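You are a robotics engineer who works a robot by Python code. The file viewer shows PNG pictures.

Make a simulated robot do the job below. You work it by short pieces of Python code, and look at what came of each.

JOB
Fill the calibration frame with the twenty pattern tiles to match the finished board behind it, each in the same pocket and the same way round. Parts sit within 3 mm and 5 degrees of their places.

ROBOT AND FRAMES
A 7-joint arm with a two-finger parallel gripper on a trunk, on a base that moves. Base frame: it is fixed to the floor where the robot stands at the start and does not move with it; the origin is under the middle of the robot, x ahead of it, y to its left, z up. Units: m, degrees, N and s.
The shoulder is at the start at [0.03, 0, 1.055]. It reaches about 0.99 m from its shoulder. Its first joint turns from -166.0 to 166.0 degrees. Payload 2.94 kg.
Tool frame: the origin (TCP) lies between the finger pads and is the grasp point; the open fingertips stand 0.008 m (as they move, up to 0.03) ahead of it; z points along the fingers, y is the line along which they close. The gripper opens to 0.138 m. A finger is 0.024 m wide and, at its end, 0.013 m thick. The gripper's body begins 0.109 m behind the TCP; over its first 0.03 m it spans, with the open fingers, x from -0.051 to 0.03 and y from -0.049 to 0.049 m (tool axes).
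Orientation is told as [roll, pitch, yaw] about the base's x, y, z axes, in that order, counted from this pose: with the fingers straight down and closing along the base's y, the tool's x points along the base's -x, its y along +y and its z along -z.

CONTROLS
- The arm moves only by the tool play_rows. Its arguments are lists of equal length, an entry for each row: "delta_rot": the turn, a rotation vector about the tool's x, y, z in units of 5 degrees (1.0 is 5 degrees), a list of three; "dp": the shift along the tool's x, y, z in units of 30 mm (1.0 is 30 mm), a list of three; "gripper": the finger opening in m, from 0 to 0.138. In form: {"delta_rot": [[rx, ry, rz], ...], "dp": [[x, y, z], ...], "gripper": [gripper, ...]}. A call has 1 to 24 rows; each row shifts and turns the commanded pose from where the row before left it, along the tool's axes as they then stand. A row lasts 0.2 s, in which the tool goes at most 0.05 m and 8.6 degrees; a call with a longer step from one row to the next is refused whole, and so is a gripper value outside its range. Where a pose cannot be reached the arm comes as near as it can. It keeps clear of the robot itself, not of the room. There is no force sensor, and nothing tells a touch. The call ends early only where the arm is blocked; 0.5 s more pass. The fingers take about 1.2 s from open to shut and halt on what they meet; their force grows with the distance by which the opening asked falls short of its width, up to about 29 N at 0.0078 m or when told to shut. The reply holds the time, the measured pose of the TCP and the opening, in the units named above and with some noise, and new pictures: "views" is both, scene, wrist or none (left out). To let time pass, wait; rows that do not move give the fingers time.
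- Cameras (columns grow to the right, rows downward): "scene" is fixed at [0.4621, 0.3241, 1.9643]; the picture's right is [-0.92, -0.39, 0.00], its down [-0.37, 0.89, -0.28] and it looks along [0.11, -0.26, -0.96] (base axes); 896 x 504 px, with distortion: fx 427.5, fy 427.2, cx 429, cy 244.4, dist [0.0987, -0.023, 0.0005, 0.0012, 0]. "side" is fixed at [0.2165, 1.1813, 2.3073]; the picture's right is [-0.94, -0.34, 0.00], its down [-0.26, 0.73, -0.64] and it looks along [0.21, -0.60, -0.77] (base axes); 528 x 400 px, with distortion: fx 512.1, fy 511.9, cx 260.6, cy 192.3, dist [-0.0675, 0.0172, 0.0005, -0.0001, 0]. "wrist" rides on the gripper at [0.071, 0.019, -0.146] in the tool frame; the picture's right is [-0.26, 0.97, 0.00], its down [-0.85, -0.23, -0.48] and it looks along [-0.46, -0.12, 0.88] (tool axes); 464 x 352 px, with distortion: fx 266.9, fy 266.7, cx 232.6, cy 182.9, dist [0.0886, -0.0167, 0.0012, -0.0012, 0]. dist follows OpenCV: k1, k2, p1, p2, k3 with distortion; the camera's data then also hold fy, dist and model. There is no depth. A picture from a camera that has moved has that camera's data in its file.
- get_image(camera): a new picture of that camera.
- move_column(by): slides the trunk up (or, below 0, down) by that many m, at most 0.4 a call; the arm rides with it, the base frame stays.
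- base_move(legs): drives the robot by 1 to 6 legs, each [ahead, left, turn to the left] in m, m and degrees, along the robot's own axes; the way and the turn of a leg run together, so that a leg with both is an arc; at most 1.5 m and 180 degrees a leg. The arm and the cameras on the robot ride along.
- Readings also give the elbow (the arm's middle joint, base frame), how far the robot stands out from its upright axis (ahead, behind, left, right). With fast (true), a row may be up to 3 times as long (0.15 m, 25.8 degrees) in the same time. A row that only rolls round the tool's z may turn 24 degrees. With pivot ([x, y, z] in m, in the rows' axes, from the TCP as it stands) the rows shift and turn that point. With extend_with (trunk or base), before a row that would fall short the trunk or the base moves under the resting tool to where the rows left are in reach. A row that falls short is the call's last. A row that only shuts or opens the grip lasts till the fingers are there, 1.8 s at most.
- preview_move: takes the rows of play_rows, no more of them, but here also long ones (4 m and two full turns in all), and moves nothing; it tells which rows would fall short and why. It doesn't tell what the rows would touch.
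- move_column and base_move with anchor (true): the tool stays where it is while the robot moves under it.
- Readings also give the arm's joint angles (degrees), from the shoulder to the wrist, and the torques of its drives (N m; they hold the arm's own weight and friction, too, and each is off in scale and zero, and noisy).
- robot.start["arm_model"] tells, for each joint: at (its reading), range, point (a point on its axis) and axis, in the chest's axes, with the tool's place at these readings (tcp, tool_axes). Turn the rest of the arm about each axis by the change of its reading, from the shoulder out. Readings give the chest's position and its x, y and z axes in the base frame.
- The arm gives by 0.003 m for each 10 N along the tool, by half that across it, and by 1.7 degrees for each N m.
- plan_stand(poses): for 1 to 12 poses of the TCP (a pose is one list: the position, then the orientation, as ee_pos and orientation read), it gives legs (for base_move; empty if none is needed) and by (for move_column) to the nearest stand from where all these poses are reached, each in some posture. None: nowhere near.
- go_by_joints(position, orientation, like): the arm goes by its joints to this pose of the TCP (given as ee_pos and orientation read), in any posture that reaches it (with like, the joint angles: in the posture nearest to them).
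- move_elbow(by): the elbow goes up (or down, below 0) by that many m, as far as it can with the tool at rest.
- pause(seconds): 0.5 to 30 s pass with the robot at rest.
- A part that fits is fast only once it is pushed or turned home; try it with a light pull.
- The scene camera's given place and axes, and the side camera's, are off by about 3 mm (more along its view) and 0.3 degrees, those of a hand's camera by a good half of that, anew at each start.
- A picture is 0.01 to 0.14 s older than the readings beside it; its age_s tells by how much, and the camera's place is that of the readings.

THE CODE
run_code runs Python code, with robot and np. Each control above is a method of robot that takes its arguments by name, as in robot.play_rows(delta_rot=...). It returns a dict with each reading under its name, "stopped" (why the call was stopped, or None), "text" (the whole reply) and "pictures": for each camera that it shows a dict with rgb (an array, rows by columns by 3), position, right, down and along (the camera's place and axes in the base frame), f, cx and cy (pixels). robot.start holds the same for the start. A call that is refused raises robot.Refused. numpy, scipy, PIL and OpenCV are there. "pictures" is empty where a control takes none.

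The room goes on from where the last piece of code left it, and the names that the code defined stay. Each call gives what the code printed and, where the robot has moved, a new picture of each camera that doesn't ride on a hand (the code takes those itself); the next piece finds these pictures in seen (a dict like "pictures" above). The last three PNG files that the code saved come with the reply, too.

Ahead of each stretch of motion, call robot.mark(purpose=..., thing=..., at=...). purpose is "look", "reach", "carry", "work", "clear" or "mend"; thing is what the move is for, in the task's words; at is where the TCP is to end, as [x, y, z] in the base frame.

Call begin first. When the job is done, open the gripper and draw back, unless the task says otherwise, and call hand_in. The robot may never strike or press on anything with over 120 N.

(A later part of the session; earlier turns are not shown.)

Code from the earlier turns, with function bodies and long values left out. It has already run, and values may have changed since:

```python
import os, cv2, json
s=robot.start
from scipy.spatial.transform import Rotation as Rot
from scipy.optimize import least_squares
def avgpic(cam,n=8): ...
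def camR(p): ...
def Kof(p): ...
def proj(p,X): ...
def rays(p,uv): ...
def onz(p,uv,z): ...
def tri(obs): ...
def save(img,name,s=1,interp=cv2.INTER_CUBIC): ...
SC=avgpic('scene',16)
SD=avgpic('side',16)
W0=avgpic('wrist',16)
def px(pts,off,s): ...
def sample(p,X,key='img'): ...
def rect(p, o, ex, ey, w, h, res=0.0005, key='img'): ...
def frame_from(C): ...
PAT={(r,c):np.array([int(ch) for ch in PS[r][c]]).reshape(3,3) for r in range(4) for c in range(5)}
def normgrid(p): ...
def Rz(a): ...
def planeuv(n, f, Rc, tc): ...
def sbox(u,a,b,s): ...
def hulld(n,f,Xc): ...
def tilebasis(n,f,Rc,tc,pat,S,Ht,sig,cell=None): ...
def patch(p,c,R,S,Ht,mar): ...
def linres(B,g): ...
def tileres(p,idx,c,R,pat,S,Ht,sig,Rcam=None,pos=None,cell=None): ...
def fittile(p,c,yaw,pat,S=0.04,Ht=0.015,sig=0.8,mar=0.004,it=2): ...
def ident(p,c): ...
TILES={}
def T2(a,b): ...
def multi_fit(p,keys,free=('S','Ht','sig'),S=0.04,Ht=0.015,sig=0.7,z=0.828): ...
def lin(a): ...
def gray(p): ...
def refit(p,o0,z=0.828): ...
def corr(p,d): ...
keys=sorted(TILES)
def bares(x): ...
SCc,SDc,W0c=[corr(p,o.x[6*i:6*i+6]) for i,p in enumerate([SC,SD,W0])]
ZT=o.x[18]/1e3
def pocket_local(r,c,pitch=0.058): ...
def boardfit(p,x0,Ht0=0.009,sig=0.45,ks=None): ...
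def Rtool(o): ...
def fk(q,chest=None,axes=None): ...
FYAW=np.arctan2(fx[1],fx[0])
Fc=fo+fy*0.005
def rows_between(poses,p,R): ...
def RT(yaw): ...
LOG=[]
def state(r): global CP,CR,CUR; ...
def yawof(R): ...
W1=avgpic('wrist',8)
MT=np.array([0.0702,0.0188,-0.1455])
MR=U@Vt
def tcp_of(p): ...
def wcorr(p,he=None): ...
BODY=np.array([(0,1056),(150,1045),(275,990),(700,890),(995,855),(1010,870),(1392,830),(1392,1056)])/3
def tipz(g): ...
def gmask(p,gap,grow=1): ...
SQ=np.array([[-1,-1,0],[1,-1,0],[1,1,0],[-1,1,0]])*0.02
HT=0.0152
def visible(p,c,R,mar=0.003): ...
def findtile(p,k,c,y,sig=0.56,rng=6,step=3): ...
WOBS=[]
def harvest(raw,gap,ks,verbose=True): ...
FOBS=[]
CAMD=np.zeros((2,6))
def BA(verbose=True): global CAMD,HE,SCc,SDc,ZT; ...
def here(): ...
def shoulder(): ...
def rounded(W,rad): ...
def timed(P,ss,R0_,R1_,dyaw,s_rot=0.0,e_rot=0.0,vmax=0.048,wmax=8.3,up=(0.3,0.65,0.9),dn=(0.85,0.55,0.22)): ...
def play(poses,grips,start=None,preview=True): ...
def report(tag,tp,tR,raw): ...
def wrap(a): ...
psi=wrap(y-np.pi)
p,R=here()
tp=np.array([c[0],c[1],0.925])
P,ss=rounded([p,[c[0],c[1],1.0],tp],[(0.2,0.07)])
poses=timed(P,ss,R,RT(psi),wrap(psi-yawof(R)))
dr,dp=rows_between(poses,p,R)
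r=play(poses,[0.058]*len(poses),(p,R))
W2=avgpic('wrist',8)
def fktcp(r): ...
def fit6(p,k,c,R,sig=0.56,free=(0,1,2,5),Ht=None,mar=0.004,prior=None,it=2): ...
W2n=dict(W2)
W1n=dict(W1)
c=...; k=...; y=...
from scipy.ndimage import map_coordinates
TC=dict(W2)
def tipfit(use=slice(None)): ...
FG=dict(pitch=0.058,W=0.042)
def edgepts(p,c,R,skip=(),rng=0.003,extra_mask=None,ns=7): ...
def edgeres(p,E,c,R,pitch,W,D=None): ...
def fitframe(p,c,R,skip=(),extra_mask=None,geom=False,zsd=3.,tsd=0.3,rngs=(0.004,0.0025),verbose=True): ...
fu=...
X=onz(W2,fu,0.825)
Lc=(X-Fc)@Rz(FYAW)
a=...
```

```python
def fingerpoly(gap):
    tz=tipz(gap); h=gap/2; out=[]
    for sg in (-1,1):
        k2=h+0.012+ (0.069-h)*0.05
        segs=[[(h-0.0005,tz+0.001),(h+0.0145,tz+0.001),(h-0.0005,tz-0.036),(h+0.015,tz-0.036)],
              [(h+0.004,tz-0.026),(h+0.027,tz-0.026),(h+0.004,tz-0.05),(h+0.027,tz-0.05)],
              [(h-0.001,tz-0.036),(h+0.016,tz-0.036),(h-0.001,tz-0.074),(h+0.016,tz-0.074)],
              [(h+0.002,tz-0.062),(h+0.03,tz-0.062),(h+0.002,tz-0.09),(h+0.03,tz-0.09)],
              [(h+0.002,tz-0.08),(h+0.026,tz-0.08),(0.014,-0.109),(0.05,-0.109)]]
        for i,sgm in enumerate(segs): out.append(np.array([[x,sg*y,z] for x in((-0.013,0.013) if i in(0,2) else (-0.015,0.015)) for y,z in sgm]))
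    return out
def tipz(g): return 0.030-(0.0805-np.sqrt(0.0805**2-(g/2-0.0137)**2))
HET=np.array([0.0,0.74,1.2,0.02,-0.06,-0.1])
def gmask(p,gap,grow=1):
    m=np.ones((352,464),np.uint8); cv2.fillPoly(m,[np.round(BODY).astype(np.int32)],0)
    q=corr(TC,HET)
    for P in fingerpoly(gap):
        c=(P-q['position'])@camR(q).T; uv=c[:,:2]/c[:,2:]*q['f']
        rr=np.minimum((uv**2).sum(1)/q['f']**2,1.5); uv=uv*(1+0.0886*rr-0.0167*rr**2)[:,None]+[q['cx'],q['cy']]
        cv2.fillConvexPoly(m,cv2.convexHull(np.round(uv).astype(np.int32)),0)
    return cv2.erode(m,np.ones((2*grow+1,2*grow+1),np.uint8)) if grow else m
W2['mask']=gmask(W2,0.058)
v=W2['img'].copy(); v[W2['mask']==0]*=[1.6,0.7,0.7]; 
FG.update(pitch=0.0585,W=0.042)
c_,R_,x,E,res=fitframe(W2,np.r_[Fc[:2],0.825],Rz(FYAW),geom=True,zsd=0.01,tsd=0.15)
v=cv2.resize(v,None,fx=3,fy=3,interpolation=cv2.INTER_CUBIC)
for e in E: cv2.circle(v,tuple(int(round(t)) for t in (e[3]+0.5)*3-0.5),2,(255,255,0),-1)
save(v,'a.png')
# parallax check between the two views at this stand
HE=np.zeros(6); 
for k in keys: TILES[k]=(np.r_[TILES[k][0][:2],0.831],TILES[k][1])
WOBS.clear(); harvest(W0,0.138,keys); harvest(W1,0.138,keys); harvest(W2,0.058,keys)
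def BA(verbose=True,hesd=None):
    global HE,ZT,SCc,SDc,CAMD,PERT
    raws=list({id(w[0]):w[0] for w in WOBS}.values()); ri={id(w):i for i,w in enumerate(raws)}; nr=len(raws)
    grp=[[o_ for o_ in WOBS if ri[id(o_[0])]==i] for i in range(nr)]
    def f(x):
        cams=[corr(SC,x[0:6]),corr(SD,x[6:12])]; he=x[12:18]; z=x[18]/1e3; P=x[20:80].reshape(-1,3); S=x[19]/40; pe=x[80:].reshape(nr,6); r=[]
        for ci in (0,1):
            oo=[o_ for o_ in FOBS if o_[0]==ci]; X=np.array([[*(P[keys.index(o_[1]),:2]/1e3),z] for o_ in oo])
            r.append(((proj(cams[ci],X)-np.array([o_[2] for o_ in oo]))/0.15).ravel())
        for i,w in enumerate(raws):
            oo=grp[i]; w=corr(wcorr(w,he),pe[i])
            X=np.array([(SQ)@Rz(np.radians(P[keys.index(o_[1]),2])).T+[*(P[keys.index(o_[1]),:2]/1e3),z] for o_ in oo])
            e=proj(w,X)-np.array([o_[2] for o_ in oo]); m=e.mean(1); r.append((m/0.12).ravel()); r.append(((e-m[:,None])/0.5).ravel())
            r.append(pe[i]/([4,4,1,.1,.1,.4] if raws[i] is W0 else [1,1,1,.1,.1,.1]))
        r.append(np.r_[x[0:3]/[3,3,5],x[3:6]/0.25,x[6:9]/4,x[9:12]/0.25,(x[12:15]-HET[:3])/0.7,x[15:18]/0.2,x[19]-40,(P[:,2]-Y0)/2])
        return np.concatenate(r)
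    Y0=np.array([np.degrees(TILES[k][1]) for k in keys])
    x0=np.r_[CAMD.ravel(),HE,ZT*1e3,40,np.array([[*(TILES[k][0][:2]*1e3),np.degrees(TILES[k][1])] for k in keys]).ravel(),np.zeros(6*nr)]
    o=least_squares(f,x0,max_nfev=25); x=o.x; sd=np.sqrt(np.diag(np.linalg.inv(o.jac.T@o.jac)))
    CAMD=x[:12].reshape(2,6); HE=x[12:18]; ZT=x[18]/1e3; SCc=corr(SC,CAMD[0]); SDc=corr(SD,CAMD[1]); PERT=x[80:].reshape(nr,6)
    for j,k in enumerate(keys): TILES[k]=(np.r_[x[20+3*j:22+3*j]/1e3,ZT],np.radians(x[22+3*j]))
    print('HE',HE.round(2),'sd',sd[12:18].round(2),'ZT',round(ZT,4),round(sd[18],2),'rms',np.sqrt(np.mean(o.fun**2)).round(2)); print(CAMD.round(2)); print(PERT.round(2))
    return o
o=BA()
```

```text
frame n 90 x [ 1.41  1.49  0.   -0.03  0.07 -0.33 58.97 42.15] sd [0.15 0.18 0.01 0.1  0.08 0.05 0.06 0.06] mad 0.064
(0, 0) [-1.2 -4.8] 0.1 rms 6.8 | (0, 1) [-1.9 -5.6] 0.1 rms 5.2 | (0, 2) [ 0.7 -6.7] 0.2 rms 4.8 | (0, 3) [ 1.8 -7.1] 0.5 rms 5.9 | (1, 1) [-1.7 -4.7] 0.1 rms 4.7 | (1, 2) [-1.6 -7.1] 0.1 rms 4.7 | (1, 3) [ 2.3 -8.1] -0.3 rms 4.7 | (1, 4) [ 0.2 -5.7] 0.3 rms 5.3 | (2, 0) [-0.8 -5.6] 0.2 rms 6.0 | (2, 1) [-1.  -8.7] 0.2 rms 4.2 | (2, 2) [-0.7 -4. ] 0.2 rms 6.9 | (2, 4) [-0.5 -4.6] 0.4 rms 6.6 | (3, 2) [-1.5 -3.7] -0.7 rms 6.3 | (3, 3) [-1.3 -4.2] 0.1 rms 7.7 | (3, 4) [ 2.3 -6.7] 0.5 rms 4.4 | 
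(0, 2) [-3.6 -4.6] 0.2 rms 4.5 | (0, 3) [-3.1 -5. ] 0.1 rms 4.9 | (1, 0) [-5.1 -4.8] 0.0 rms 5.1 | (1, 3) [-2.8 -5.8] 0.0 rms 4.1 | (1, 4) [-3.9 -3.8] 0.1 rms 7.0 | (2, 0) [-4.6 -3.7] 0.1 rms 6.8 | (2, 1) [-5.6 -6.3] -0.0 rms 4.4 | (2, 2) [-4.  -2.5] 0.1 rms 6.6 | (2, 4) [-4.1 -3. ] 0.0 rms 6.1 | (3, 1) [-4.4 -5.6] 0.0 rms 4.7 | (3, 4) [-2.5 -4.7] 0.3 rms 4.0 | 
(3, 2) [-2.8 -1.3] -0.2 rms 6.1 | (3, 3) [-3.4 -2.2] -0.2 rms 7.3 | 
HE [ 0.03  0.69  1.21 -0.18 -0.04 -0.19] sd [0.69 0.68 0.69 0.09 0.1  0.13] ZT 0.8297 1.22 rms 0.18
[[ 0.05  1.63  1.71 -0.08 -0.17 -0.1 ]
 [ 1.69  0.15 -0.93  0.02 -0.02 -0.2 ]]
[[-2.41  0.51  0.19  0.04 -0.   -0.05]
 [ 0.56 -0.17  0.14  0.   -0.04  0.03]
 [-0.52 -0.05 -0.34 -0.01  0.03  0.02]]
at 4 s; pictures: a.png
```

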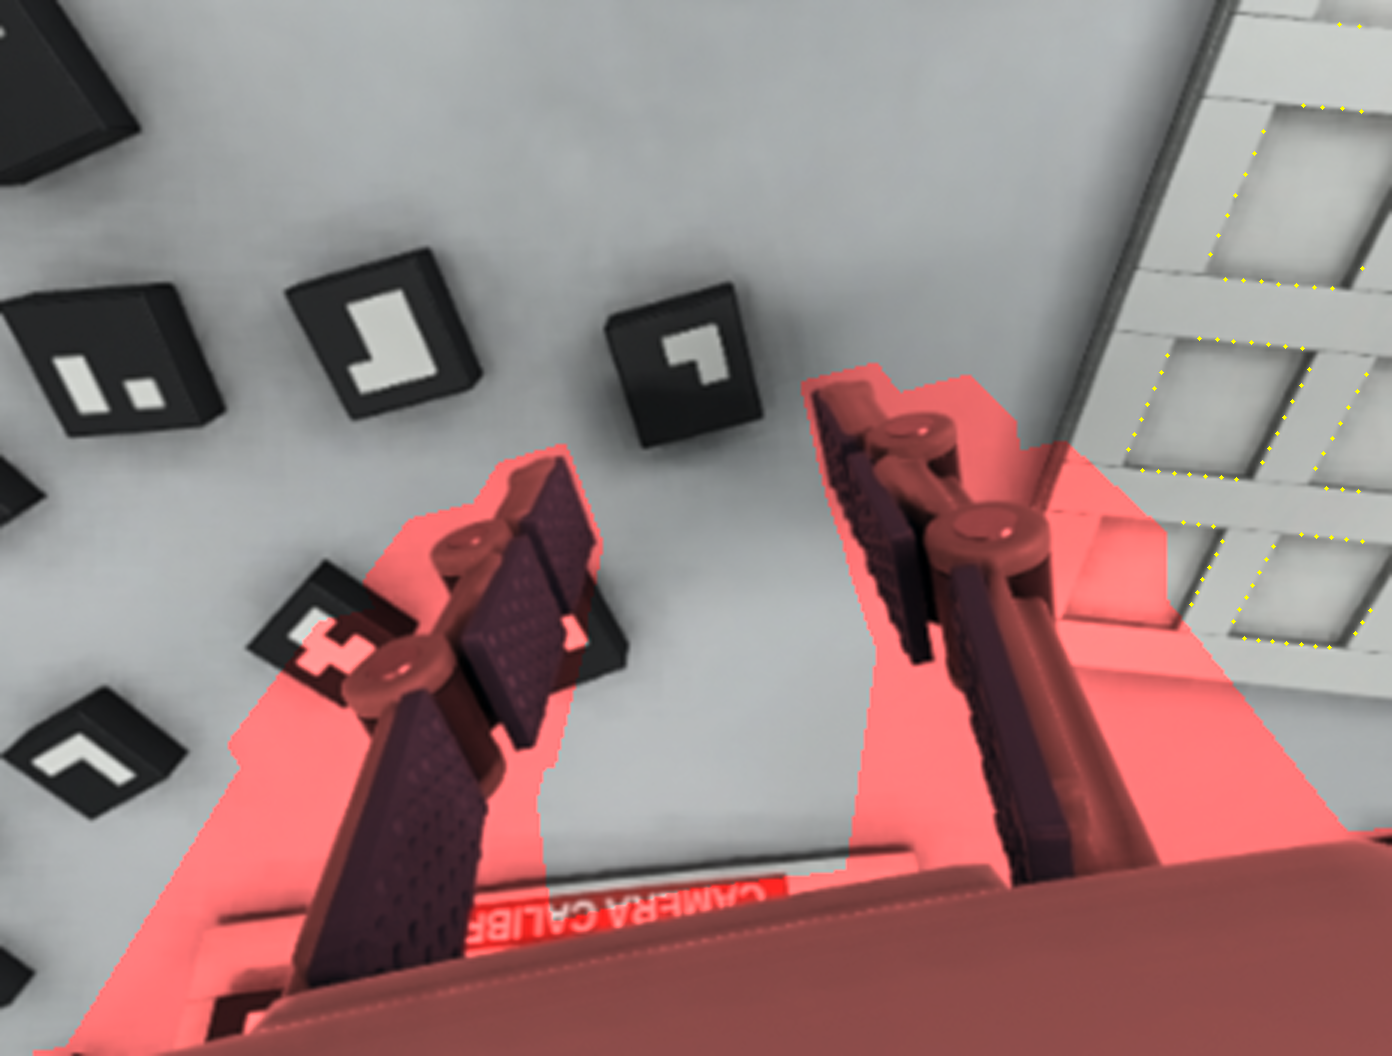

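```python
for nm,pc,raw in [('scene',SCc,SC),('side',SDc,SD)]:
    q=dict(pc); q['mask']=np.ones(gray(q).shape,np.uint8)
    c_,R_,x,E,res=fitframe(q,np.r_[Fc[:2],0.8245],Rz(FYAW),geom=True,zsd=0.01,tsd=0.05,rngs=(0.006,0.005,0.005)); print(nm,c_,np.degrees(np.arctan2(R_[1,0],R_[0,0])))
w=wcorr(W2)
for pit in (0.058,0.0585,0.059):
    FG.update(pitch=pit,W=0.042)
    c_,R_,x,E,res=fitframe(w,np.r_[Fc[:2],0.8245],Rz(FYAW),geom=False,zsd=10,tsd=0.15); print(pit,c_,np.degrees(np.arctan2(R_[1,0],R_[0,0])))
w['mask']=None
for k in [(3,2),(3,3),(0,0),(1,4)]:
    c,y=TILES[k]; c3,R3,x,rms3=fit6(w,k,c,Rz(y),free=(0,1,2,5,6)); print(k,c3.round(4),x.round(2),round(rms3,1))
print(tcp_of(W2)[0],TILES[(3,2)])
```

```text
frame n 560 x [-0.52  1.01  0.   -0.19  0.05 -0.24 58.51 42.7 ] sd [0.02 0.02 0.01 0.05 0.05 0.01 0.01 0.02] mad 0.151
scene [0.8057041  0.37934774 0.82450003] -123.066138638453
frame n 453 x [-0.28 -0.95  0.   -0.1   0.1  -0.25 58.47 43.77] sd [0.02 0.02 0.01 0.03 0.03 0.02 0.01 0.04] mad 0.228
side [0.80594741 0.37738991 0.82450004] -123.08281618544733
frame n 91 x [-1.96 -0.14  4.12  0.07  0.02 -0.14 58.   41.52] sd [0.19 0.1  0.25 0.11 0.08 0.05 0.   0.05] mad 0.069
0.058 [0.80426493 0.37820005 0.82862211] -122.97251823357736
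frame n 91 x [-0.39  1.75  2.05  0.07  0.02 -0.14 58.5  41.87] sd [0.19 0.1  0.26 0.11 0.08 0.05 0.   0.05] mad 0.07
0.0585 [0.80583318 0.38008733 0.82655455] -122.97197364612464
frame n 91 x [ 1.13  3.6   0.05  0.08  0.01 -0.14 59.   42.13] sd [0.19 0.1  0.26 0.11 0.08 0.05 0.   0.05] mad 0.064
0.059 [0.80735403 0.38193657 0.82454956] -122.9646487834043
(3, 2) [0.6815 0.1271 0.8317] [ 0.23  0.23  1.99  0.    0.   -0.07 12.7 ] 6.0
(3, 3) [0.6347 0.051  0.8306] [ 0.55  0.27  0.89  0.    0.   -0.07 18.53] 6.6
(0, 0) [ 0.6075 -0.0253  0.8286] [ 0.52 -1.15 -1.14  0.    0.    0.13 16.49] 5.6
(1, 4) [ 0.7189 -0.1445  0.8285] [ 1.41 -2.25 -1.25  0.    0.   -0.36 15.56] 5.0
[0.68711518 0.1270164  0.92450432] (array([0.68131331, 0.12684999, 0.82970816]), np.float64(2.9461730032603324))
at 4 s; pictures: none, as the robot has not moved
```

```python
FG.update(pitch=0.0585,W=0.042); HT=0.0158; ZT=0.830; ZG=0.8525
def descend_path(p,R,tp,tR,vmax=0.03,lat_end=0.02):
    # the sideways correction is done in the upper part, the end is straight down
    h=p[2]-tp[2]; ss=np.linspace(0,1,200); f=np.clip(ss*h/max(h-lat_end,1e-4),0,1); f=f*f*(3-2*f)
    P=np.c_[p[0]+(tp[0]-p[0])*f,p[1]+(tp[1]-p[1])*f,p[2]-h*ss]
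    return timed(P,ss*h,R,tR,wrap(yawof(tR)-yawof(R)),0,min(lat_end,h*0.5),vmax=vmax,up=(0.45,0.9),dn=(0.75,0.42,0.16))
k=(3,2); w=wcorr(W2); w['mask']=None
c,y,rms=findtile(w,k,np.r_[TILES[k][0][:2],ZT],TILES[k][1],rng=3); print(c,np.degrees(y))
psi=wrap(y-np.pi); tp=np.r_[c[:2],ZG]; p,R=tcp_of(W2)
poses=descend_path(p,R,tp,RT(psi)); print([np.round(a[0],4) for a in poses])
robot.mark(purpose='reach',thing='pattern tile for row 4, column 3',at=[float(v) for v in tp])
r=play(poses,[0.058]*len(poses),(p,R))
W3=avgpic('wrist',6); report('at tile',tp,RT(psi),W3); W3['mask']=gmask(W3,0.058)
w=wcorr(W3); c3,R3,x,rms=fit6(w,k,c,Rz(y),free=(0,1,2,5,6)); P,R=tcp_of(W3); print(c3,x.round(2),rms,'tile in tool',(R.T@(c3-P)*1e3).round(2))
save(W3['img'],'a.png',3)
```

```text
[0.68200763 0.1268858  0.83      ] 168.88627775655564
[array([0.6864, 0.127 , 0.9124]), array([0.6831, 0.1269, 0.8882]), array([0.682 , 0.1269, 0.8681]), array([0.682 , 0.1269, 0.8568]), array([0.682 , 0.1269, 0.8525])]
at tile t 5.7 err [-0.38  1.29  1.82] [-0.26 -0.06  0.02] read-cam [-0.4 -0.9 -0.9] gap 0.058 q [-12.7, 23.7, 26.8, 119.7, -16.7, 40.2, 43.3] elb 1.3714 trunk -0.275
[0.68287326 0.12637702 0.83158769] [ 0.87 -0.51  1.59  0.    0.    0.    5.72] 5.852572050090274 tile in tool [-1.52 -1.43 22.74]
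at 6 s; pictures: scene, side, a.png
```

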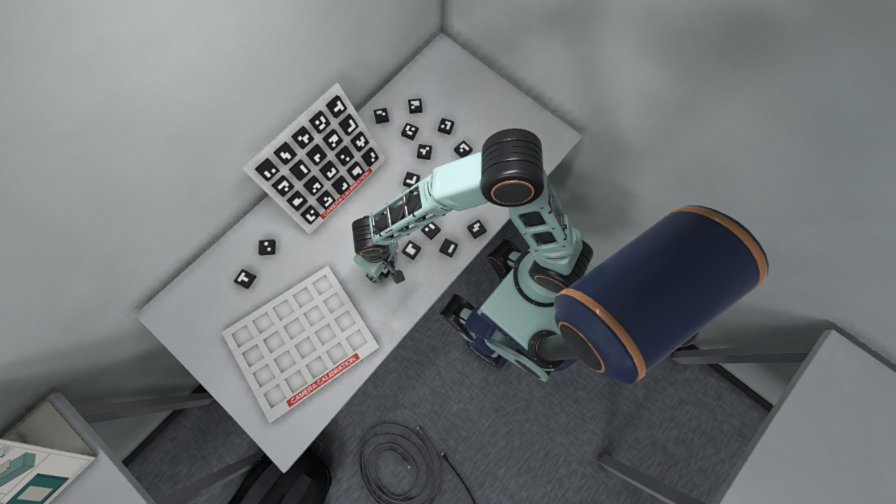

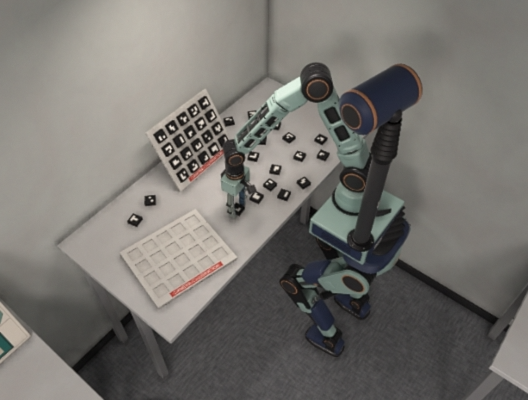

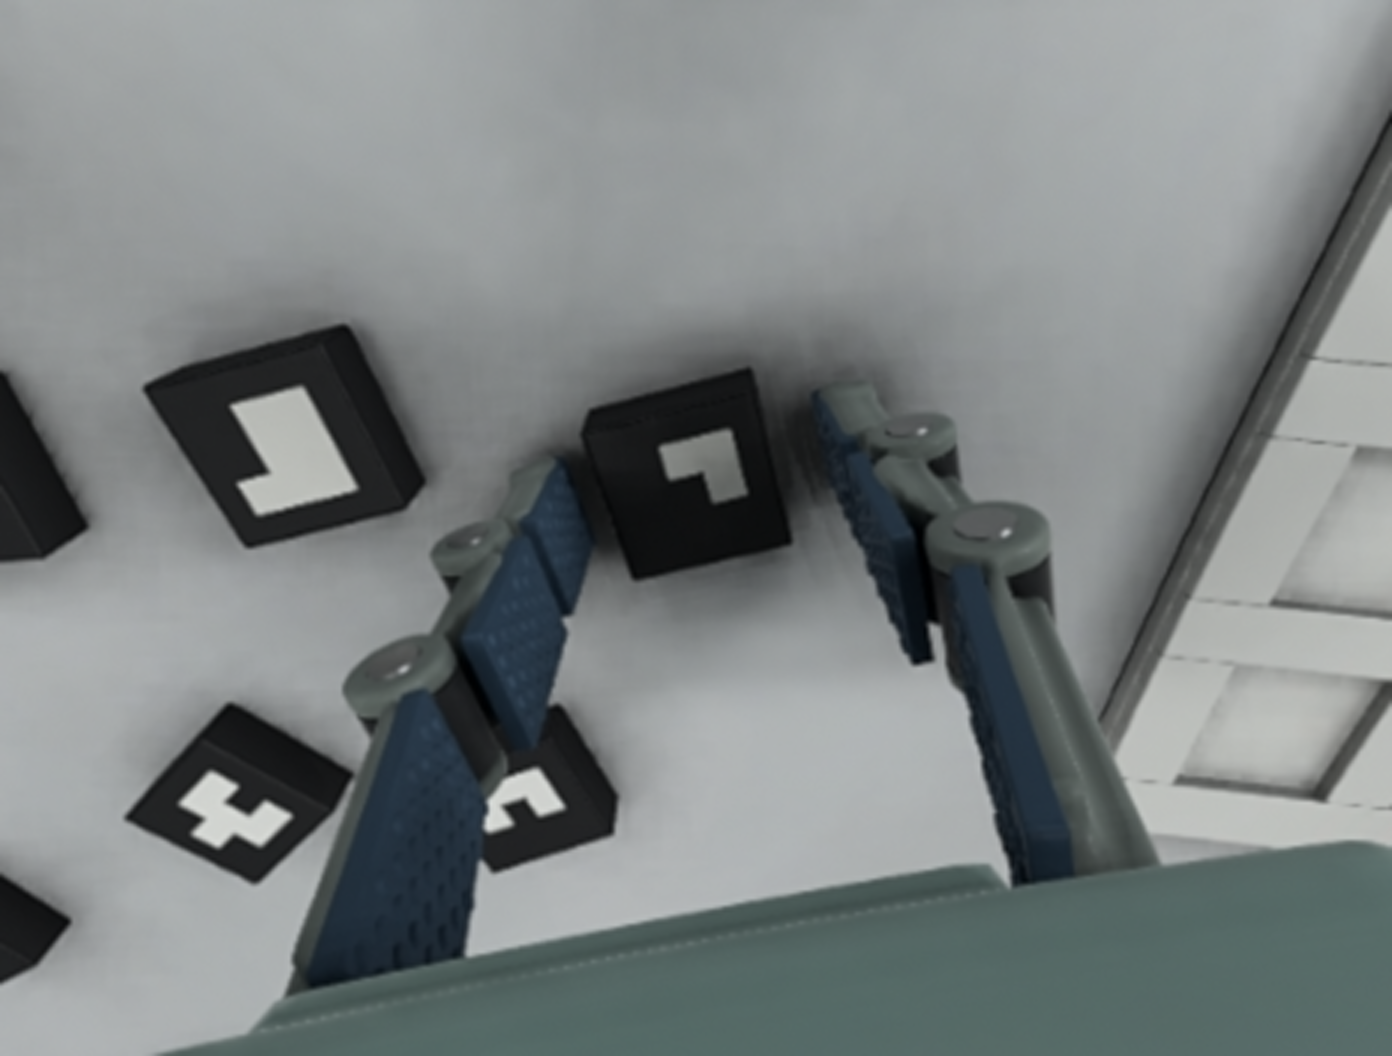

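```python
from scipy.ndimage import spline_filter
def tilesegs(k,cam_local):
    """sample points (tile frame), tangent, normal toward the bright side, kind"""
    M=np.zeros((5,5),int); M[1:4,1:4]=PAT[k]; out=[]
    for i in range(1,4):
        for j in range(1,4):
            if not M[i,j]: continue
            cc=np.array([(j-2)*0.008,(2-i)*0.008,0])
            for di,dj in [(0,1),(0,-1),(1,0),(-1,0)]:
                if M[i+di,j+dj]: continue
                n=np.array([dj,-di,0.]); t=np.array([di,dj,0.])
                for s_ in (-0.0016,0.0016): out.append((cc+n*0.004+t*s_,t,-n,0))
    for nx,ny in [(1,0),(-1,0),(0,1),(0,-1)]:
        n=np.array([nx,ny,0.]); t=np.array([-ny,nx,0.]); vis=cam_local@n-0.02
        if -0.0005<vis<0.004: continue
        for s_ in np.linspace(-0.0165,0.0165,11): out.append((n*0.02+t*s_-(np.array([0,0,HT]) if vis>0 else 0),t,n,2 if vis>0 else 1))
    return out
def measure_edges(p,X,Tn,Nn,rng,mincon=0.35,usemask=True):
    g=gray(p)
    if 'spl' not in p: p['spl']=spline_filter(g,3)
    a=proj(p,X); t=proj(p,X+Tn*1e-3)-a; t/=np.linalg.norm(t,axis=1,keepdims=True); n=np.c_[-t[:,1],t[:,0]]
    n*=np.sign(((proj(p,X+Nn*1e-3)-a)*n).sum(1))[:,None]
    ts=np.arange(-rng-0.75,rng+0.76,0.125); uv=a[:,None,None]+ts[None,:,None,None]*n[:,None,None]+np.array([-.8,0,.8])[None,None,:,None]*t[:,None,None]
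    h,w=g.shape; ok=(uv[...,0].min((1,2))>1)&(uv[...,1].min((1,2))>1)&(uv[...,0].max((1,2))<w-2)&(uv[...,1].max((1,2))<h-2)
    ui=np.clip(np.round(uv[...,0]).astype(int),0,w-1); vi=np.clip(np.round(uv[...,1]).astype(int),0,h-1)
    if usemask and p.get('mask') is not None: ok&=p['mask'][vi,ui].all((1,2))
    pr=map_coordinates(p['spl'],[uv[...,1],uv[...,0]],order=3,prefilter=False,mode='nearest').mean(2)
    from scipy.ndimage import gaussian_filter1d
    d=gaussian_filter1d(pr,3,axis=1,order=1,mode='nearest'); i=np.argmax(d,1); ok&=(i>4)&(i<len(ts)-5); i=np.clip(i,1,len(ts)-2); ar=np.arange(len(i))
    den=d[ar,i-1]-2*d[ar,i]+d[ar,i+1]; off=0.5*(d[ar,i-1]-d[ar,i+1])/np.where(np.abs(den)<1e-9,-1e-9,den)
    hi=pr[ar,np.minimum(i+10,len(ts)-1)]; lo=pr[ar,np.maximum(i-10,0)]; ok&=(hi-lo)>mincon*hi
    return a+n*(ts[i]+off*0.125)[:,None],n,ok
BIAS=[0.0,0.0]
def etile(p,k,c,R,free=(0,1,2,5),sd=None,rngs=(3,1.5),bottom=True):
    x=np.r_[np.zeros(6),HT*1e3,BIAS[0],BIAS[1]]; free=list(free); x0=x.copy()
    sdv=np.array([10,10,10,2,2,5,2,0.3,0.3])
    for i_,v_ in (sd or {}).items(): sdv[i_]=v_
    def pose(x): return c+x[:3]/1e3,Rot.from_rotvec(np.radians(x[3:6])).as_matrix()@R
    for rng in rngs:
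        c1,R1=pose(x); S=tilesegs(k,R1.T@(p['position']-c1))
        L=np.array([s_[0] for s_ in S]); Tn=np.array([s_[1] for s_ in S]); Nn=np.array([s_[2] for s_ in S]); kd=np.array([s_[3] for s_ in S])
        uv,n,ok=measure_edges(p,L@R1.T+c1,Tn@R1.T,Nn@R1.T,rng)
        if not bottom: ok&=kd<2
        L,uv,n,kd=L[ok],uv[ok],n[ok],kd[ok]
        if len(L)<8: return None
        wt=np.array([0.08,0.1,0.25])[kd]
        def f(v):
            xx=x.copy(); xx[free]=v; c1,R1=pose(xx); L2=L.copy(); L2[kd==2,2]=-xx[6]/1e3
            e=((uv-proj(p,L2@R1.T+c1))*n).sum(1)-np.where(kd==0,xx[7],xx[8])
            return np.r_[e/wt,((xx-x0)/sdv)[free]]
        o=least_squares(f,x[free],loss='soft_l1'); x[free]=o.x
    e=o.fun[:len(L)]*wt
    return dict(c=pose(x)[0],R=pose(x)[1],x=x,n=[int((kd==j).sum()) for j in range(3)],mad=float(np.median(np.abs(e))),sd=np.sqrt(np.diag(np.linalg.inv(o.jac.T@o.jac))),e=[round(float(np.median(e[kd==j])),2) if (kd==j).any() else None for j in range(3)])
for nm,raw,ks in [('W2',W2,[(3,2),(3,3),(0,0),(1,4)]),('W3',W3,[(3,2),(3,3),(2,4)])]:
    w=wcorr(raw); w['mask']=None if nm=='W2' else raw['mask']
    for k in ks:
        w['mask']=None
        c,y=TILES[k]; o_=etile(w,k,np.r_[c[:2],ZT],Rz(y),free=(0,1,2,5,6,7,8)); o2=etile(w,k,np.r_[c[:2],ZT],Rz(y),free=(0,1,2,5,6))
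        print(nm,k,o_['x'].round(2),o_['n'],round(o_['mad'],3),o_['sd'].round(2),'| nobias',o2['x'][[0,1,2,5,6]].round(2),o2['e'])
FRc,FRR=np.array([0.8058,0.3797,0.8255]),Rz(np.radians(-123.0))
for raw in (W2,W3):
    c_,R_,x,E,res=fitframe(wcorr(raw),FRc,FRR,zsd=10,tsd=0.15)
k=(3,2)
robot.mark(purpose='reach',thing='pattern tile for row 4, column 3',at=[float(v) for v in tp])
r=robot.play_rows(delta_rot=[[0,0,0]],dp=[[0,0,0]],gripper=[0.032]); state(r)
W4=avgpic('wrist',6); report('closed',tp,RT(psi),W4); W4['mask']=gmask(W4,0.04,0)
save(W4['img'][90:260,130:330],'a.png',7)
```

```text
W2 (3, 2) [-0.04  0.34  2.77  0.    0.   -0.07 14.95  0.12 -0.17] [16, 22, 11] 0.06 [0.46 0.22 1.96 0.14 0.54 0.07 0.22] | nobias [ 0.39  0.11  0.92 -0.09 14.93] [0.06, 0.02, 0.02]
W2 (3, 3) [ 0.57  0.73  1.51  0.    0.   -0.01 17.13  0.04 -0.41] [24, 22, 22] 0.113 [0.06 0.42 0.94 0.13 0.3  0.05 0.1 ] | nobias [ 0.67 -0.45 -1.25  0.08 16.66] [-0.08, -0.17, 0.19]
W2 (0, 0) [ 0.7   1.13  1.49  0.    0.    0.25 15.93  0.14 -0.48] [20, 20, 22] 0.091 [0.05 0.64 0.81 0.14 0.19 0.03 0.07] | nobias [ 0.46 -2.28 -2.95  0.34 16.08] [0.0, -0.12, 0.33]
W2 (1, 4) [-0.    2.49  2.26  0.    0.   -0.19 15.44  0.13 -0.3 ] [24, 21, 22] 0.083 [0.39 1.26 1.02 0.15 0.12 0.03 0.09] | nobias [ 1.33 -1.84 -1.27 -0.24 15.42] [0.04, -0.01, 0.04]
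W3 (3, 2) [ 1.28 -0.23  2.76  0.    0.   -0.19 15.71 -0.03 -0.34] [16, 20, 11] 0.057 [0.39 0.18 1.07 0.12 0.3  0.06 0.22] | nobias [ 1.68 -0.39  1.54 -0.18 15.14] [-0.08, -0.03, -0.0]
W3 (3, 3) [ 1.53  0.01  2.56  0.    0.    0.13 16.7  -0.04 -0.61] [24, 22, 22] 0.166 [0.07 0.32 0.49 0.1  0.18 0.05 0.09] | nobias [ 1.63 -1.12  0.73  0.14 16.23] [-0.19, -0.29, 0.21]
W3 (2, 4) [ 0.91  1.38  3.72  0.    0.    0.19 15.95  0.12 -0.54] [28, 22, 22] 0.094 [0.3  0.58 0.5  0.12 0.11 0.03 0.09] | nobias [ 2.52 -1.86  0.91  0.24 15.93] [-0.02, -0.24, 0.31]
frame n 91 x [ 0.03  0.39  1.05  0.07  0.02  0.03 58.5  41.87] sd [0.19 0.1  0.26 0.11 0.08 0.05 0.   0.05] mad 0.07
frame n 21 x [-0.1  -0.46  4.47 -0.03  0.   -0.16 58.5  41.99] sd [0.88 0.57 1.07 0.15 0.14 0.23 0.   0.05] mad 0.037
closed t 7.2 err [-0.36  1.24  1.98] [-0.28 -0.11  0.02] read-cam [-0.4 -0.8 -0.8] gap 0.0401 q [-12.7, 23.6, 26.8, 119.7, -16.7, 40.2, 43.3] elb 1.3714 trunk -0.275
at 7 s; pictures: scene, side, a.png
```

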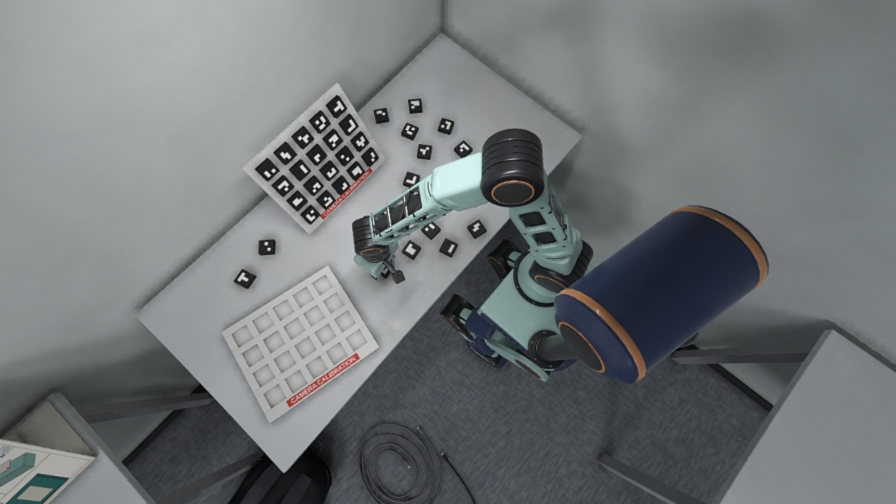

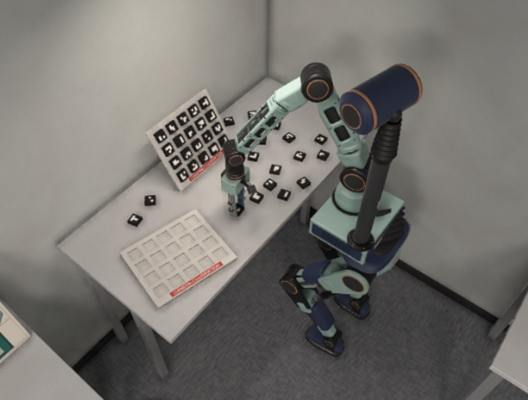

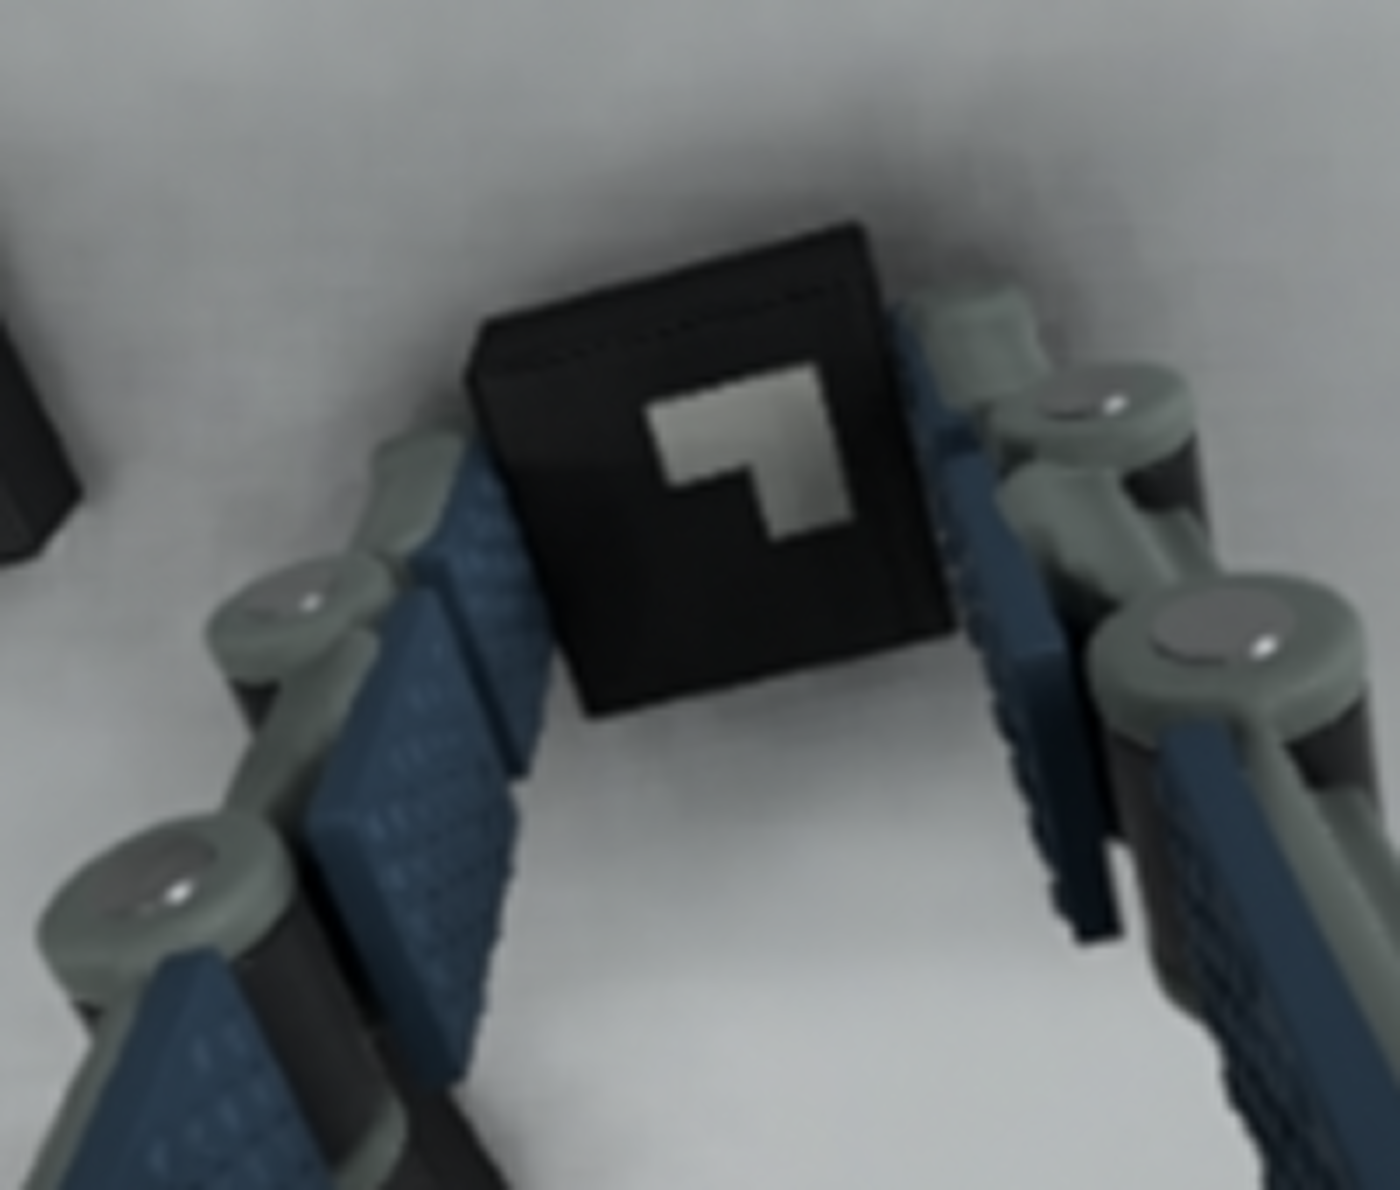

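```python
BEV=0.0008; HT=0.016
def tilesegs(k,cam_local):
    M=np.zeros((5,5),int); M[1:4,1:4]=PAT[k]; out=[]
    for i in range(1,4):
        for j in range(1,4):
            if not M[i,j]: continue
            cc=np.array([(j-2)*0.008,(2-i)*0.008,0])
            for di,dj in [(0,1),(0,-1),(1,0),(-1,0)]:
                if M[i+di,j+dj]: continue
                n=np.array([dj,-di,0.]); t=np.array([di,dj,0.])
                for s_ in (-0.0016,0.0016): out.append((cc+n*0.004+t*s_,t,-n,0))
    for nx,ny in [(1,0),(-1,0),(0,1),(0,-1)]:
        n=np.array([nx,ny,0.]); t=np.array([-ny,nx,0.]); vis=cam_local@n-0.02
        for s_ in np.linspace(-0.0165,0.0165,11): out.append((n*0.02+t*s_-np.array([0,0,HT-BEV if vis>0 else BEV]),t,n,2 if vis>0 else 1))
    return out
def tile_edges(p,k,c,R,rng):
    S=tilesegs(k,R.T@(p['position']-c))
    L=np.array([s_[0] for s_ in S]); Tn=np.array([s_[1] for s_ in S]); Nn=np.array([s_[2] for s_ in S]); kd=np.array([s_[3] for s_ in S])
    uv,n,ok=measure_edges(p,L@R.T+c,Tn@R.T,Nn@R.T,rng)
    return L[ok],uv[ok],n[ok],kd[ok]
data=[]
for j,(raw,ks) in enumerate([(W2,[(3,2),(3,3),(0,0),(1,4)]),(W3,[(3,2),(3,3),(2,4)]),(W1,[(2,0),(2,4),(2,2),(1,0),(1,4),(2,1),(3,1),(0,2),(0,3)])]):
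    w=wcorr(raw); w['mask']=None
    for k in ks:
        o_=etile(w,k,np.r_[TILES[k][0][:2],0.832],Rz(TILES[k][1]),free=(0,1,5)); data.append((j,w,o_['c'],o_['R'],tile_edges(w,k,o_['c'],o_['R'],1.5)))
def f(x):
    r=[]
    for i,(j,w,c,R,(L,uv,n,kd)) in enumerate(data):
        L2=L.copy(); L2[kd==1,2]=-x[3]/1e3; L2[kd==2,2]=-x[4]/1e3; v=x[8+3*i:11+3*i]
        L2[kd==0,:2]*=x[7]/8
        r.append((((uv-proj(w,L2@(Rz(np.radians(v[2]))@R).T+c+np.r_[v[:2],x[j]]/1e3))*n).sum(1)-np.where(kd==0,x[5],x[6]))/0.1)
    return np.r_[np.concatenate(r),(x[7]-8)/0.001]
o=least_squares(f,np.r_[0,0,0,0.8,15.2,0,0,8,np.zeros(3*len(data))],loss='soft_l1'); print(o.x[:8].round(2),np.sqrt(np.diag(np.linalg.inv(o.jac.T@o.jac)))[:8].round(2),np.median(np.abs(o.fun))*0.1)
```

```text
[-0.33  1.04  2.    0.87 15.36  0.11  0.02  8.  ] [0.24 0.14 0.72 0.03 0.04 0.01 0.02 0.  ] 0.06436879865561473
at 7 s; pictures: none, as the robot has not moved
```

```python
BIAS=[0.11,0.02]; BEV=0.00082; HT=0.0161; ZT=0.832
def etile(p,k,c,R,free=(0,1,2,5),sd=None,rngs=(3,1.5)):
    x=np.zeros(6); free=list(free); sdv=np.array([10,10,10,2,2,5.])
    for i_,v_ in (sd or {}).items(): sdv[i_]=v_
    def pose(x): return c+x[:3]/1e3,Rot.from_rotvec(np.radians(x[3:6])).as_matrix()@R
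    for rng in rngs:
        L,uv,n,kd=tile_edges(p,k,*pose(x),rng)
        if len(L)<8: return None
        wt=np.array([0.1,0.12,0.15])[kd]; b=np.where(kd==0,BIAS[0],BIAS[1])
        def f(v):
            xx=x.copy(); xx[free]=v; c1,R1=pose(xx)
            return np.r_[(((uv-proj(p,L@R1.T+c1))*n).sum(1)-b)/wt,(xx/sdv)[free]]
        o=least_squares(f,x[free],loss='soft_l1'); x[free]=o.x
    e=o.fun[:len(L)]*wt
    return dict(c=pose(x)[0],R=pose(x)[1],x=x,n=[int((kd==j).sum()) for j in range(3)],mad=float(np.median(np.abs(e))),sd=np.sqrt(np.diag(np.linalg.inv(o.jac.T@o.jac))))
def toolcam(raw):
    q=wcorr(raw); P,R=tcp_of(raw); Rc=camR(q)@R; q['position']=R.T@(q['position']-P); q['right'],q['down'],q['along']=Rc; return q
def heldmask():
    # fingers at 40 mm; the tile's own top is kept
    m=gmask(W4,0.04,0); q=toolcam(W4); cs=np.array([[a,b,0.0215] for a in(-0.03,0.03) for b in(-0.0165,0.0165)])
    cv2.fillConvexPoly(m,cv2.convexHull(np.round(proj(q,cs)).astype(np.int32)),1); return m
HM=heldmask()
def held(raw,k,Rin,c0=None,tsd=0.7,zsd=3):
    q=toolcam(raw); q['mask']=HM
    o_=etile(q,k,np.array([0,0,0.0215]) if c0 is None else c0,Rin,free=(0,1,2,3,4,5),sd={2:zsd,3:tsd*0.5,4:tsd},rngs=(4,2,1.5))
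    print('held',(o_['c']*1e3).round(2),'rot',o_['x'][3:].round(2),'n',o_['n'],'mad',round(o_['mad'],3),'sd',o_['sd'].round(2)); return o_
k=(3,2); gray(W4)
def Rin_of(q): return np.diag([-1.,1,-1])@Rz(q*np.pi/2)
o4=held(W4,k,Rin_of(2))
FRc=np.array([0.8058,0.3800,0.8268]); FRR=Rz(np.radians(-122.98))
def pocket(k): return FRc+FRR@pocket_local(*k,FG['pitch'])
def transfer(p,R,tp,tR,dyaw,zc,lift=0.018,drop=0.018,rmin=0.31):
    a=np.r_[p[:2],zc]; b=np.r_[tp[:2],zc]; sh=shoulder(); W=[p,a]; D=np.linalg.norm(b-a)
    rad=[(max(zc-p[2]-lift,0.005),0.12)]
    t=np.clip((sh-a)[:2]@(b-a)[:2]/D**2,0,1); m=a+t*(b-a); dm=np.linalg.norm((m-sh)[:2])
    if dm<rmin and 0.05<t<0.95:
        m2=m.copy(); m2[:2]=sh[:2]+(m-sh)[:2]/dm*(rmin+0.35*(rmin-dm)+0.01); W.append(m2); rad.append((0.2,0.2))
    W+= [b,tp]; rad.append((0.12,max(zc-tp[2]-drop,0.005)))
    P,ss=rounded(W,rad)
    return timed(P,ss,R,tR,dyaw,s_rot=lift+0.004,e_rot=drop+0.004,vmax=0.0485,wmax=8.45,up=(0.27,0.62,0.92),dn=(0.85,0.5,0.2))
p,R=tcp_of(W4); psi_p=np.radians(-122.98+180); tR=RT(psi_p)
tp=pocket(k)-tR@np.array([o4['c'][0],o4['c'][1],0]); tp[2]=FRc[2]+0.006+HT+o4['c'][2]
poses=transfer(p,R,tp,tR,wrap(psi_p-yawof(R)),0.92); print(len(poses),np.array([np.r_[a[0],np.degrees(yawof(a[1]))] for a in poses]).round(3))
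robot.mark(purpose='carry',thing='pattern tile for row 4, column 3',at=[float(tp[0]),float(tp[1]),float(tp[2]-0.01)])
r=play(poses,[0.032]*len(poses),(p,R))
W5=avgpic('wrist',6); report('over pocket',tp,tR,W5); gray(W5)
o5=held(W5,k,Rin_of(2))
save(W5['img'],'a.png',3)
```

```text
held [-1.21  0.73 21.74] rot [ 0.01 -0.25  0.09] n [16, 11, 11] mad 0.085 sd [0.08 0.04 0.2  0.32 0.2  0.18]
12 [[  0.682   0.128   0.867 -11.097]
 [  0.683   0.134   0.891  -7.716]
 [  0.688   0.163   0.91   -0.269]
 [  0.694   0.201   0.918   7.825]
 [  0.7     0.239   0.92   15.919]
 [  0.707   0.277   0.92   24.014]
 [  0.713   0.316   0.92   32.108]
 [  0.72    0.354   0.918  40.202]
 [  0.726   0.392   0.913  48.297]
 [  0.731   0.421   0.9    55.177]
 [  0.732   0.426   0.88   57.02 ]
 [  0.732   0.426   0.871  57.02 ]]
over pocket t 10.0 err [-0.39 -0.64  1.72] [0.34 0.13 0.11] read-cam [ 0.3  0.1 -0.8] gap 0.0401 q [-39.8, 52.2, 39.5, 71.9, -32.8, 66.9, 5.3] elb 1.2527 trunk -0.275
held [-1.25  0.7  21.85] rot [ 0.02 -0.37  0.13] n [16, 11, 11] mad 0.077 sd [0.08 0.04 0.19 0.32 0.2  0.18]
at 10 s; pictures: scene, side, a.png
```

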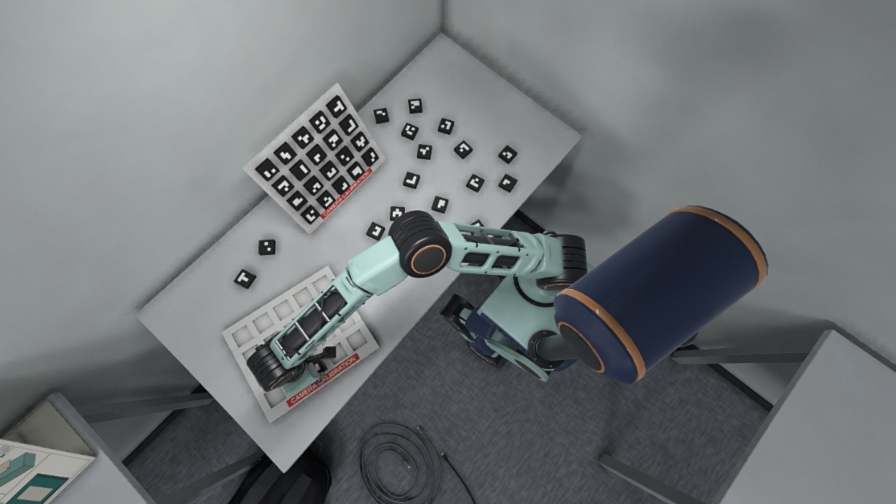

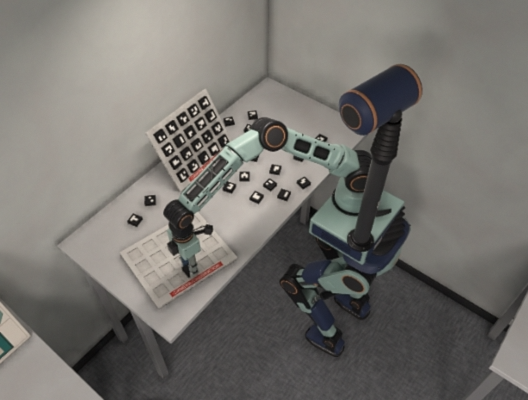

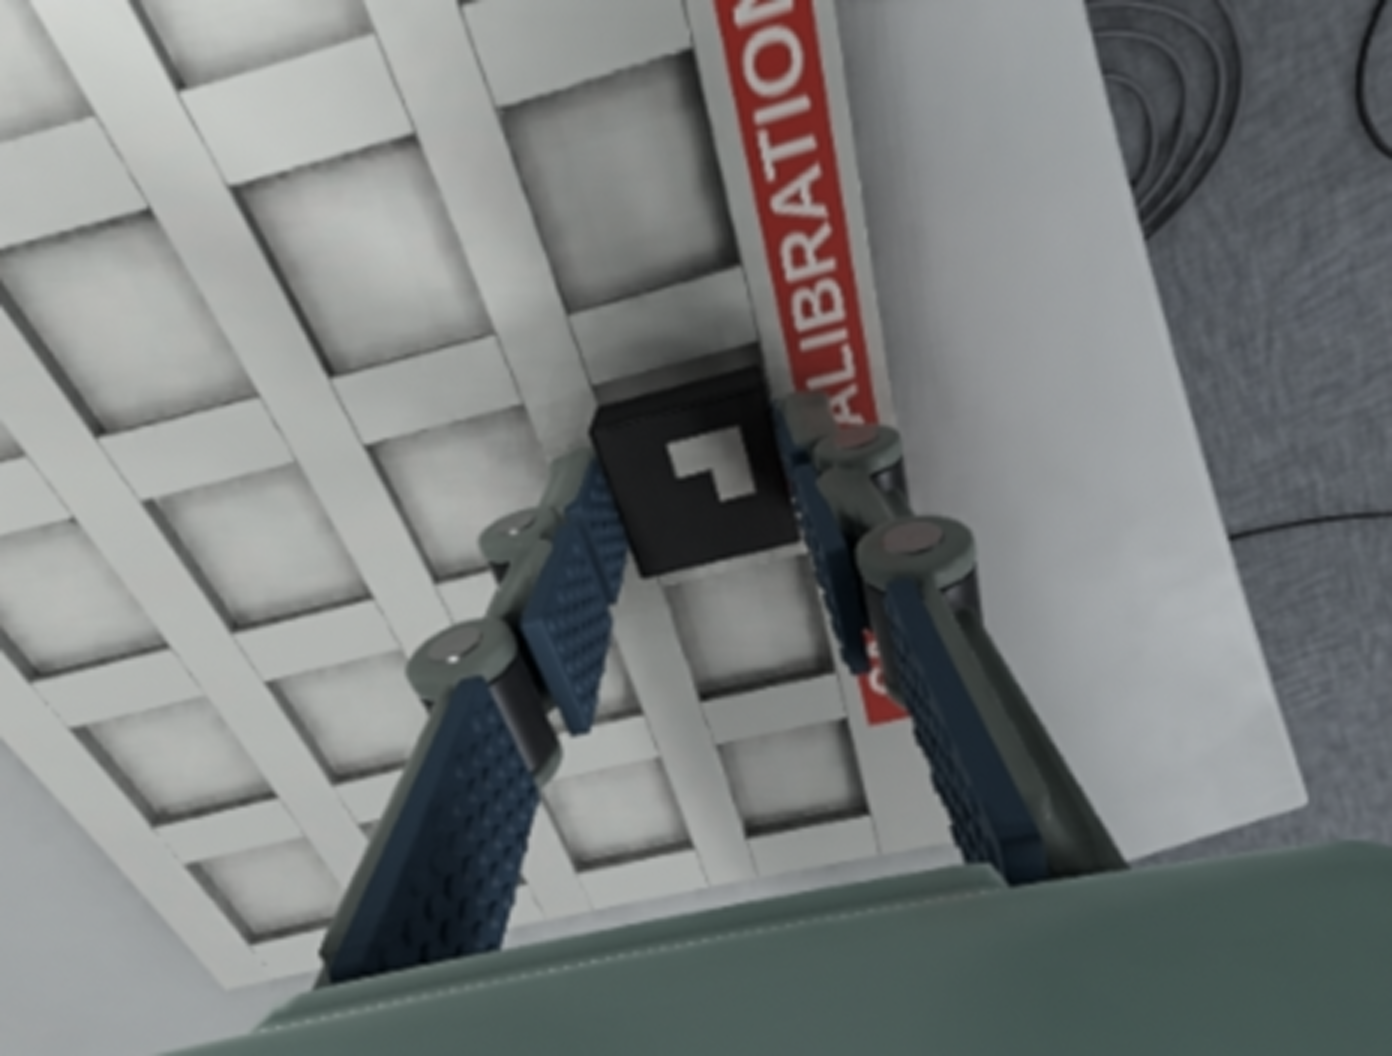

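```python
def boxmask(p,c,R,m,grow=2):
    cs=np.vstack([SQ,SQ-[0,0,HT]])@R.T+c; cc=(cs-p['position'])@camR(p).T
    if (cc[:,2]<0.03).any() or (np.abs(cc[:,:2]/cc[:,2:])>1.4).any(): return m
    t=np.zeros_like(m); cv2.fillConvexPoly(t,cv2.convexHull(np.round(proj(p,cs)).astype(np.int32)),1)
    if grow: t=cv2.dilate(t,np.ones((2*grow+1,2*grow+1),np.uint8))
    return m&(1-t)
w=wcorr(W5); P,R=tcp_of(W5); tc=P+R@o5['c']; tRr=R@o5['R']
w['mask']=boxmask(w,tc,tRr,gmask(W5,0.04))
for geom in (True,False):
    c_,R_,x,E,res=fitframe(w,FRc,FRR,skip=[(3,2)],geom=geom,zsd=3,tsd=0.5)
    rel=R_.T@(tc-tRr[:,2]*HT-(c_+R_@pocket_local(3,2,x[6]/1e3))); print('bottom rel pocket',(rel*1e3).round(2),np.degrees(Rot.from_matrix(R_.T@tRr).as_rotvec()).round(2))
v=W5['img'].copy(); v[w['mask']==0]*=[1.6,0.7,0.7]; v=cv2.resize(v,None,fx=3,fy=3,interpolation=cv2.INTER_CUBIC)
for e,rr in zip(E,res): cv2.circle(v,tuple(int(round(t)) for t in (e[3]+0.5)*3-0.5),2,(255,255,0) if abs(rr)<0.3 else (255,0,255),-1)
save(v,'a.png')
cl=R_.T@(w['position']-c_)
for nrm in [(1,0),(-1,0),(0,1),(0,-1)]:
    print(nrm,[(kk,round(float(np.median([rr for e,rr in zip(E,res) if e[0]==kk and e[1]==nrm])),2)) for kk in PAT if any(e[0]==kk and e[1]==nrm for e in E)])
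# depth: wall/floor edge on the visible walls
for kk,nrm in [((1,3),(0,1)),((1,2),(0,1)),((0,2),(0,1)),((0,1),(0,1)),((1,1),(0,1)),((0,1),(-1,0)),((1,1),(-1,0)),((3,0),(-1,0)),((3,1),(-1,0)),((0,2),(-1,0))]:
    n=np.array([*nrm,0.]); t=np.array([-nrm[1],nrm[0],0.]); zs=np.linspace(0.002,-0.009,111)
    L=pocket_local(*kk,0.0585)+n*0.021+t*np.linspace(-0.01,0.01,21)[None,:,None]+zs[:,None,None]*np.array([0,0,1.])
    uv=proj(w,L@R_.T+c_); pr=map_coordinates(gray(w),[uv[...,1],uv[...,0]],order=3).mean(1); d=np.gradient(pr)
    print(kk,nrm,'top',round(zs[np.argmin(d)]*1e3,1),'floor',round(zs[30+np.argmax(d[30:])]*1e3,1))
```

```text
frame n 229 x [-2.11 -2.13  1.61  0.02  0.02  0.04 58.37 41.73] sd [1.55 0.03 2.31 0.03 0.03 0.02 0.72 0.51] mad 0.051
bottom rel pocket [-2.53  0.28  5.97] [-0.24  0.57 -0.06]
frame n 229 x [-1.83 -2.13  1.2   0.02  0.02  0.04 58.5  41.83] sd [0.04 0.02 0.06 0.03 0.03 0.02 0.   0.03] mad 0.051
bottom rel pocket [-2.38  0.24  6.38] [-0.24  0.57 -0.06]
(1, 0) [((0, 0), 0.17), ((0, 1), 0.07), ((0, 2), 0.06), ((1, 1), 0.13), ((1, 2), 0.05), ((1, 3), -0.03), ((2, 0), 0.04), ((2, 2), 0.04), ((2, 3), -0.03), ((3, 0), 0.05), ((3, 3), -0.12)]
(-1, 0) [((0, 1), -0.0), ((0, 2), -0.0), ((1, 2), -0.04), ((1, 3), 0.04), ((1, 4), 0.07), ((2, 0), -0.05), ((2, 1), -0.06), ((2, 3), -0.0), ((2, 4), 0.09), ((3, 0), 0.18), ((3, 1), 0.1), ((3, 3), 0.01)]
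(0, 1) [((0, 1), 0.02), ((1, 1), -0.0), ((1, 2), 0.01), ((1, 3), 0.02), ((2, 2), 0.02), ((2, 3), 0.03), ((2, 4), -0.02), ((3, 0), -0.28), ((3, 1), -0.28), ((3, 3), 0.01)]
(0, -1) [((0, 1), -0.03), ((0, 2), -0.06), ((1, 2), -0.05), ((1, 3), -0.03), ((1, 4), -0.02), ((2, 0), 0.01), ((2, 1), -0.05), ((2, 2), 0.01), ((2, 3), -0.01), ((3, 3), -0.07)]
(1, 3) (0, 1) top -0.1 floor -4.7
(1, 2) (0, 1) top -0.1 floor -4.7
(0, 2) (0, 1) top -0.4 floor -8.6
(0, 1) (0, 1) top -0.1 floor -4.7
(1, 1) (0, 1) top -0.1 floor -4.8
(0, 1) (-1, 0) top -0.2 floor -5.0
(1, 1) (-1, 0) top -0.1 floor -5.0
(3, 0) (-1, 0) top 0.0 floor -8.6
(3, 1) (-1, 0) top 0.0 floor -9.0
(0, 2) (-1, 0) top -0.3 floor -5.2
at 10 s; pictures: a.png
```

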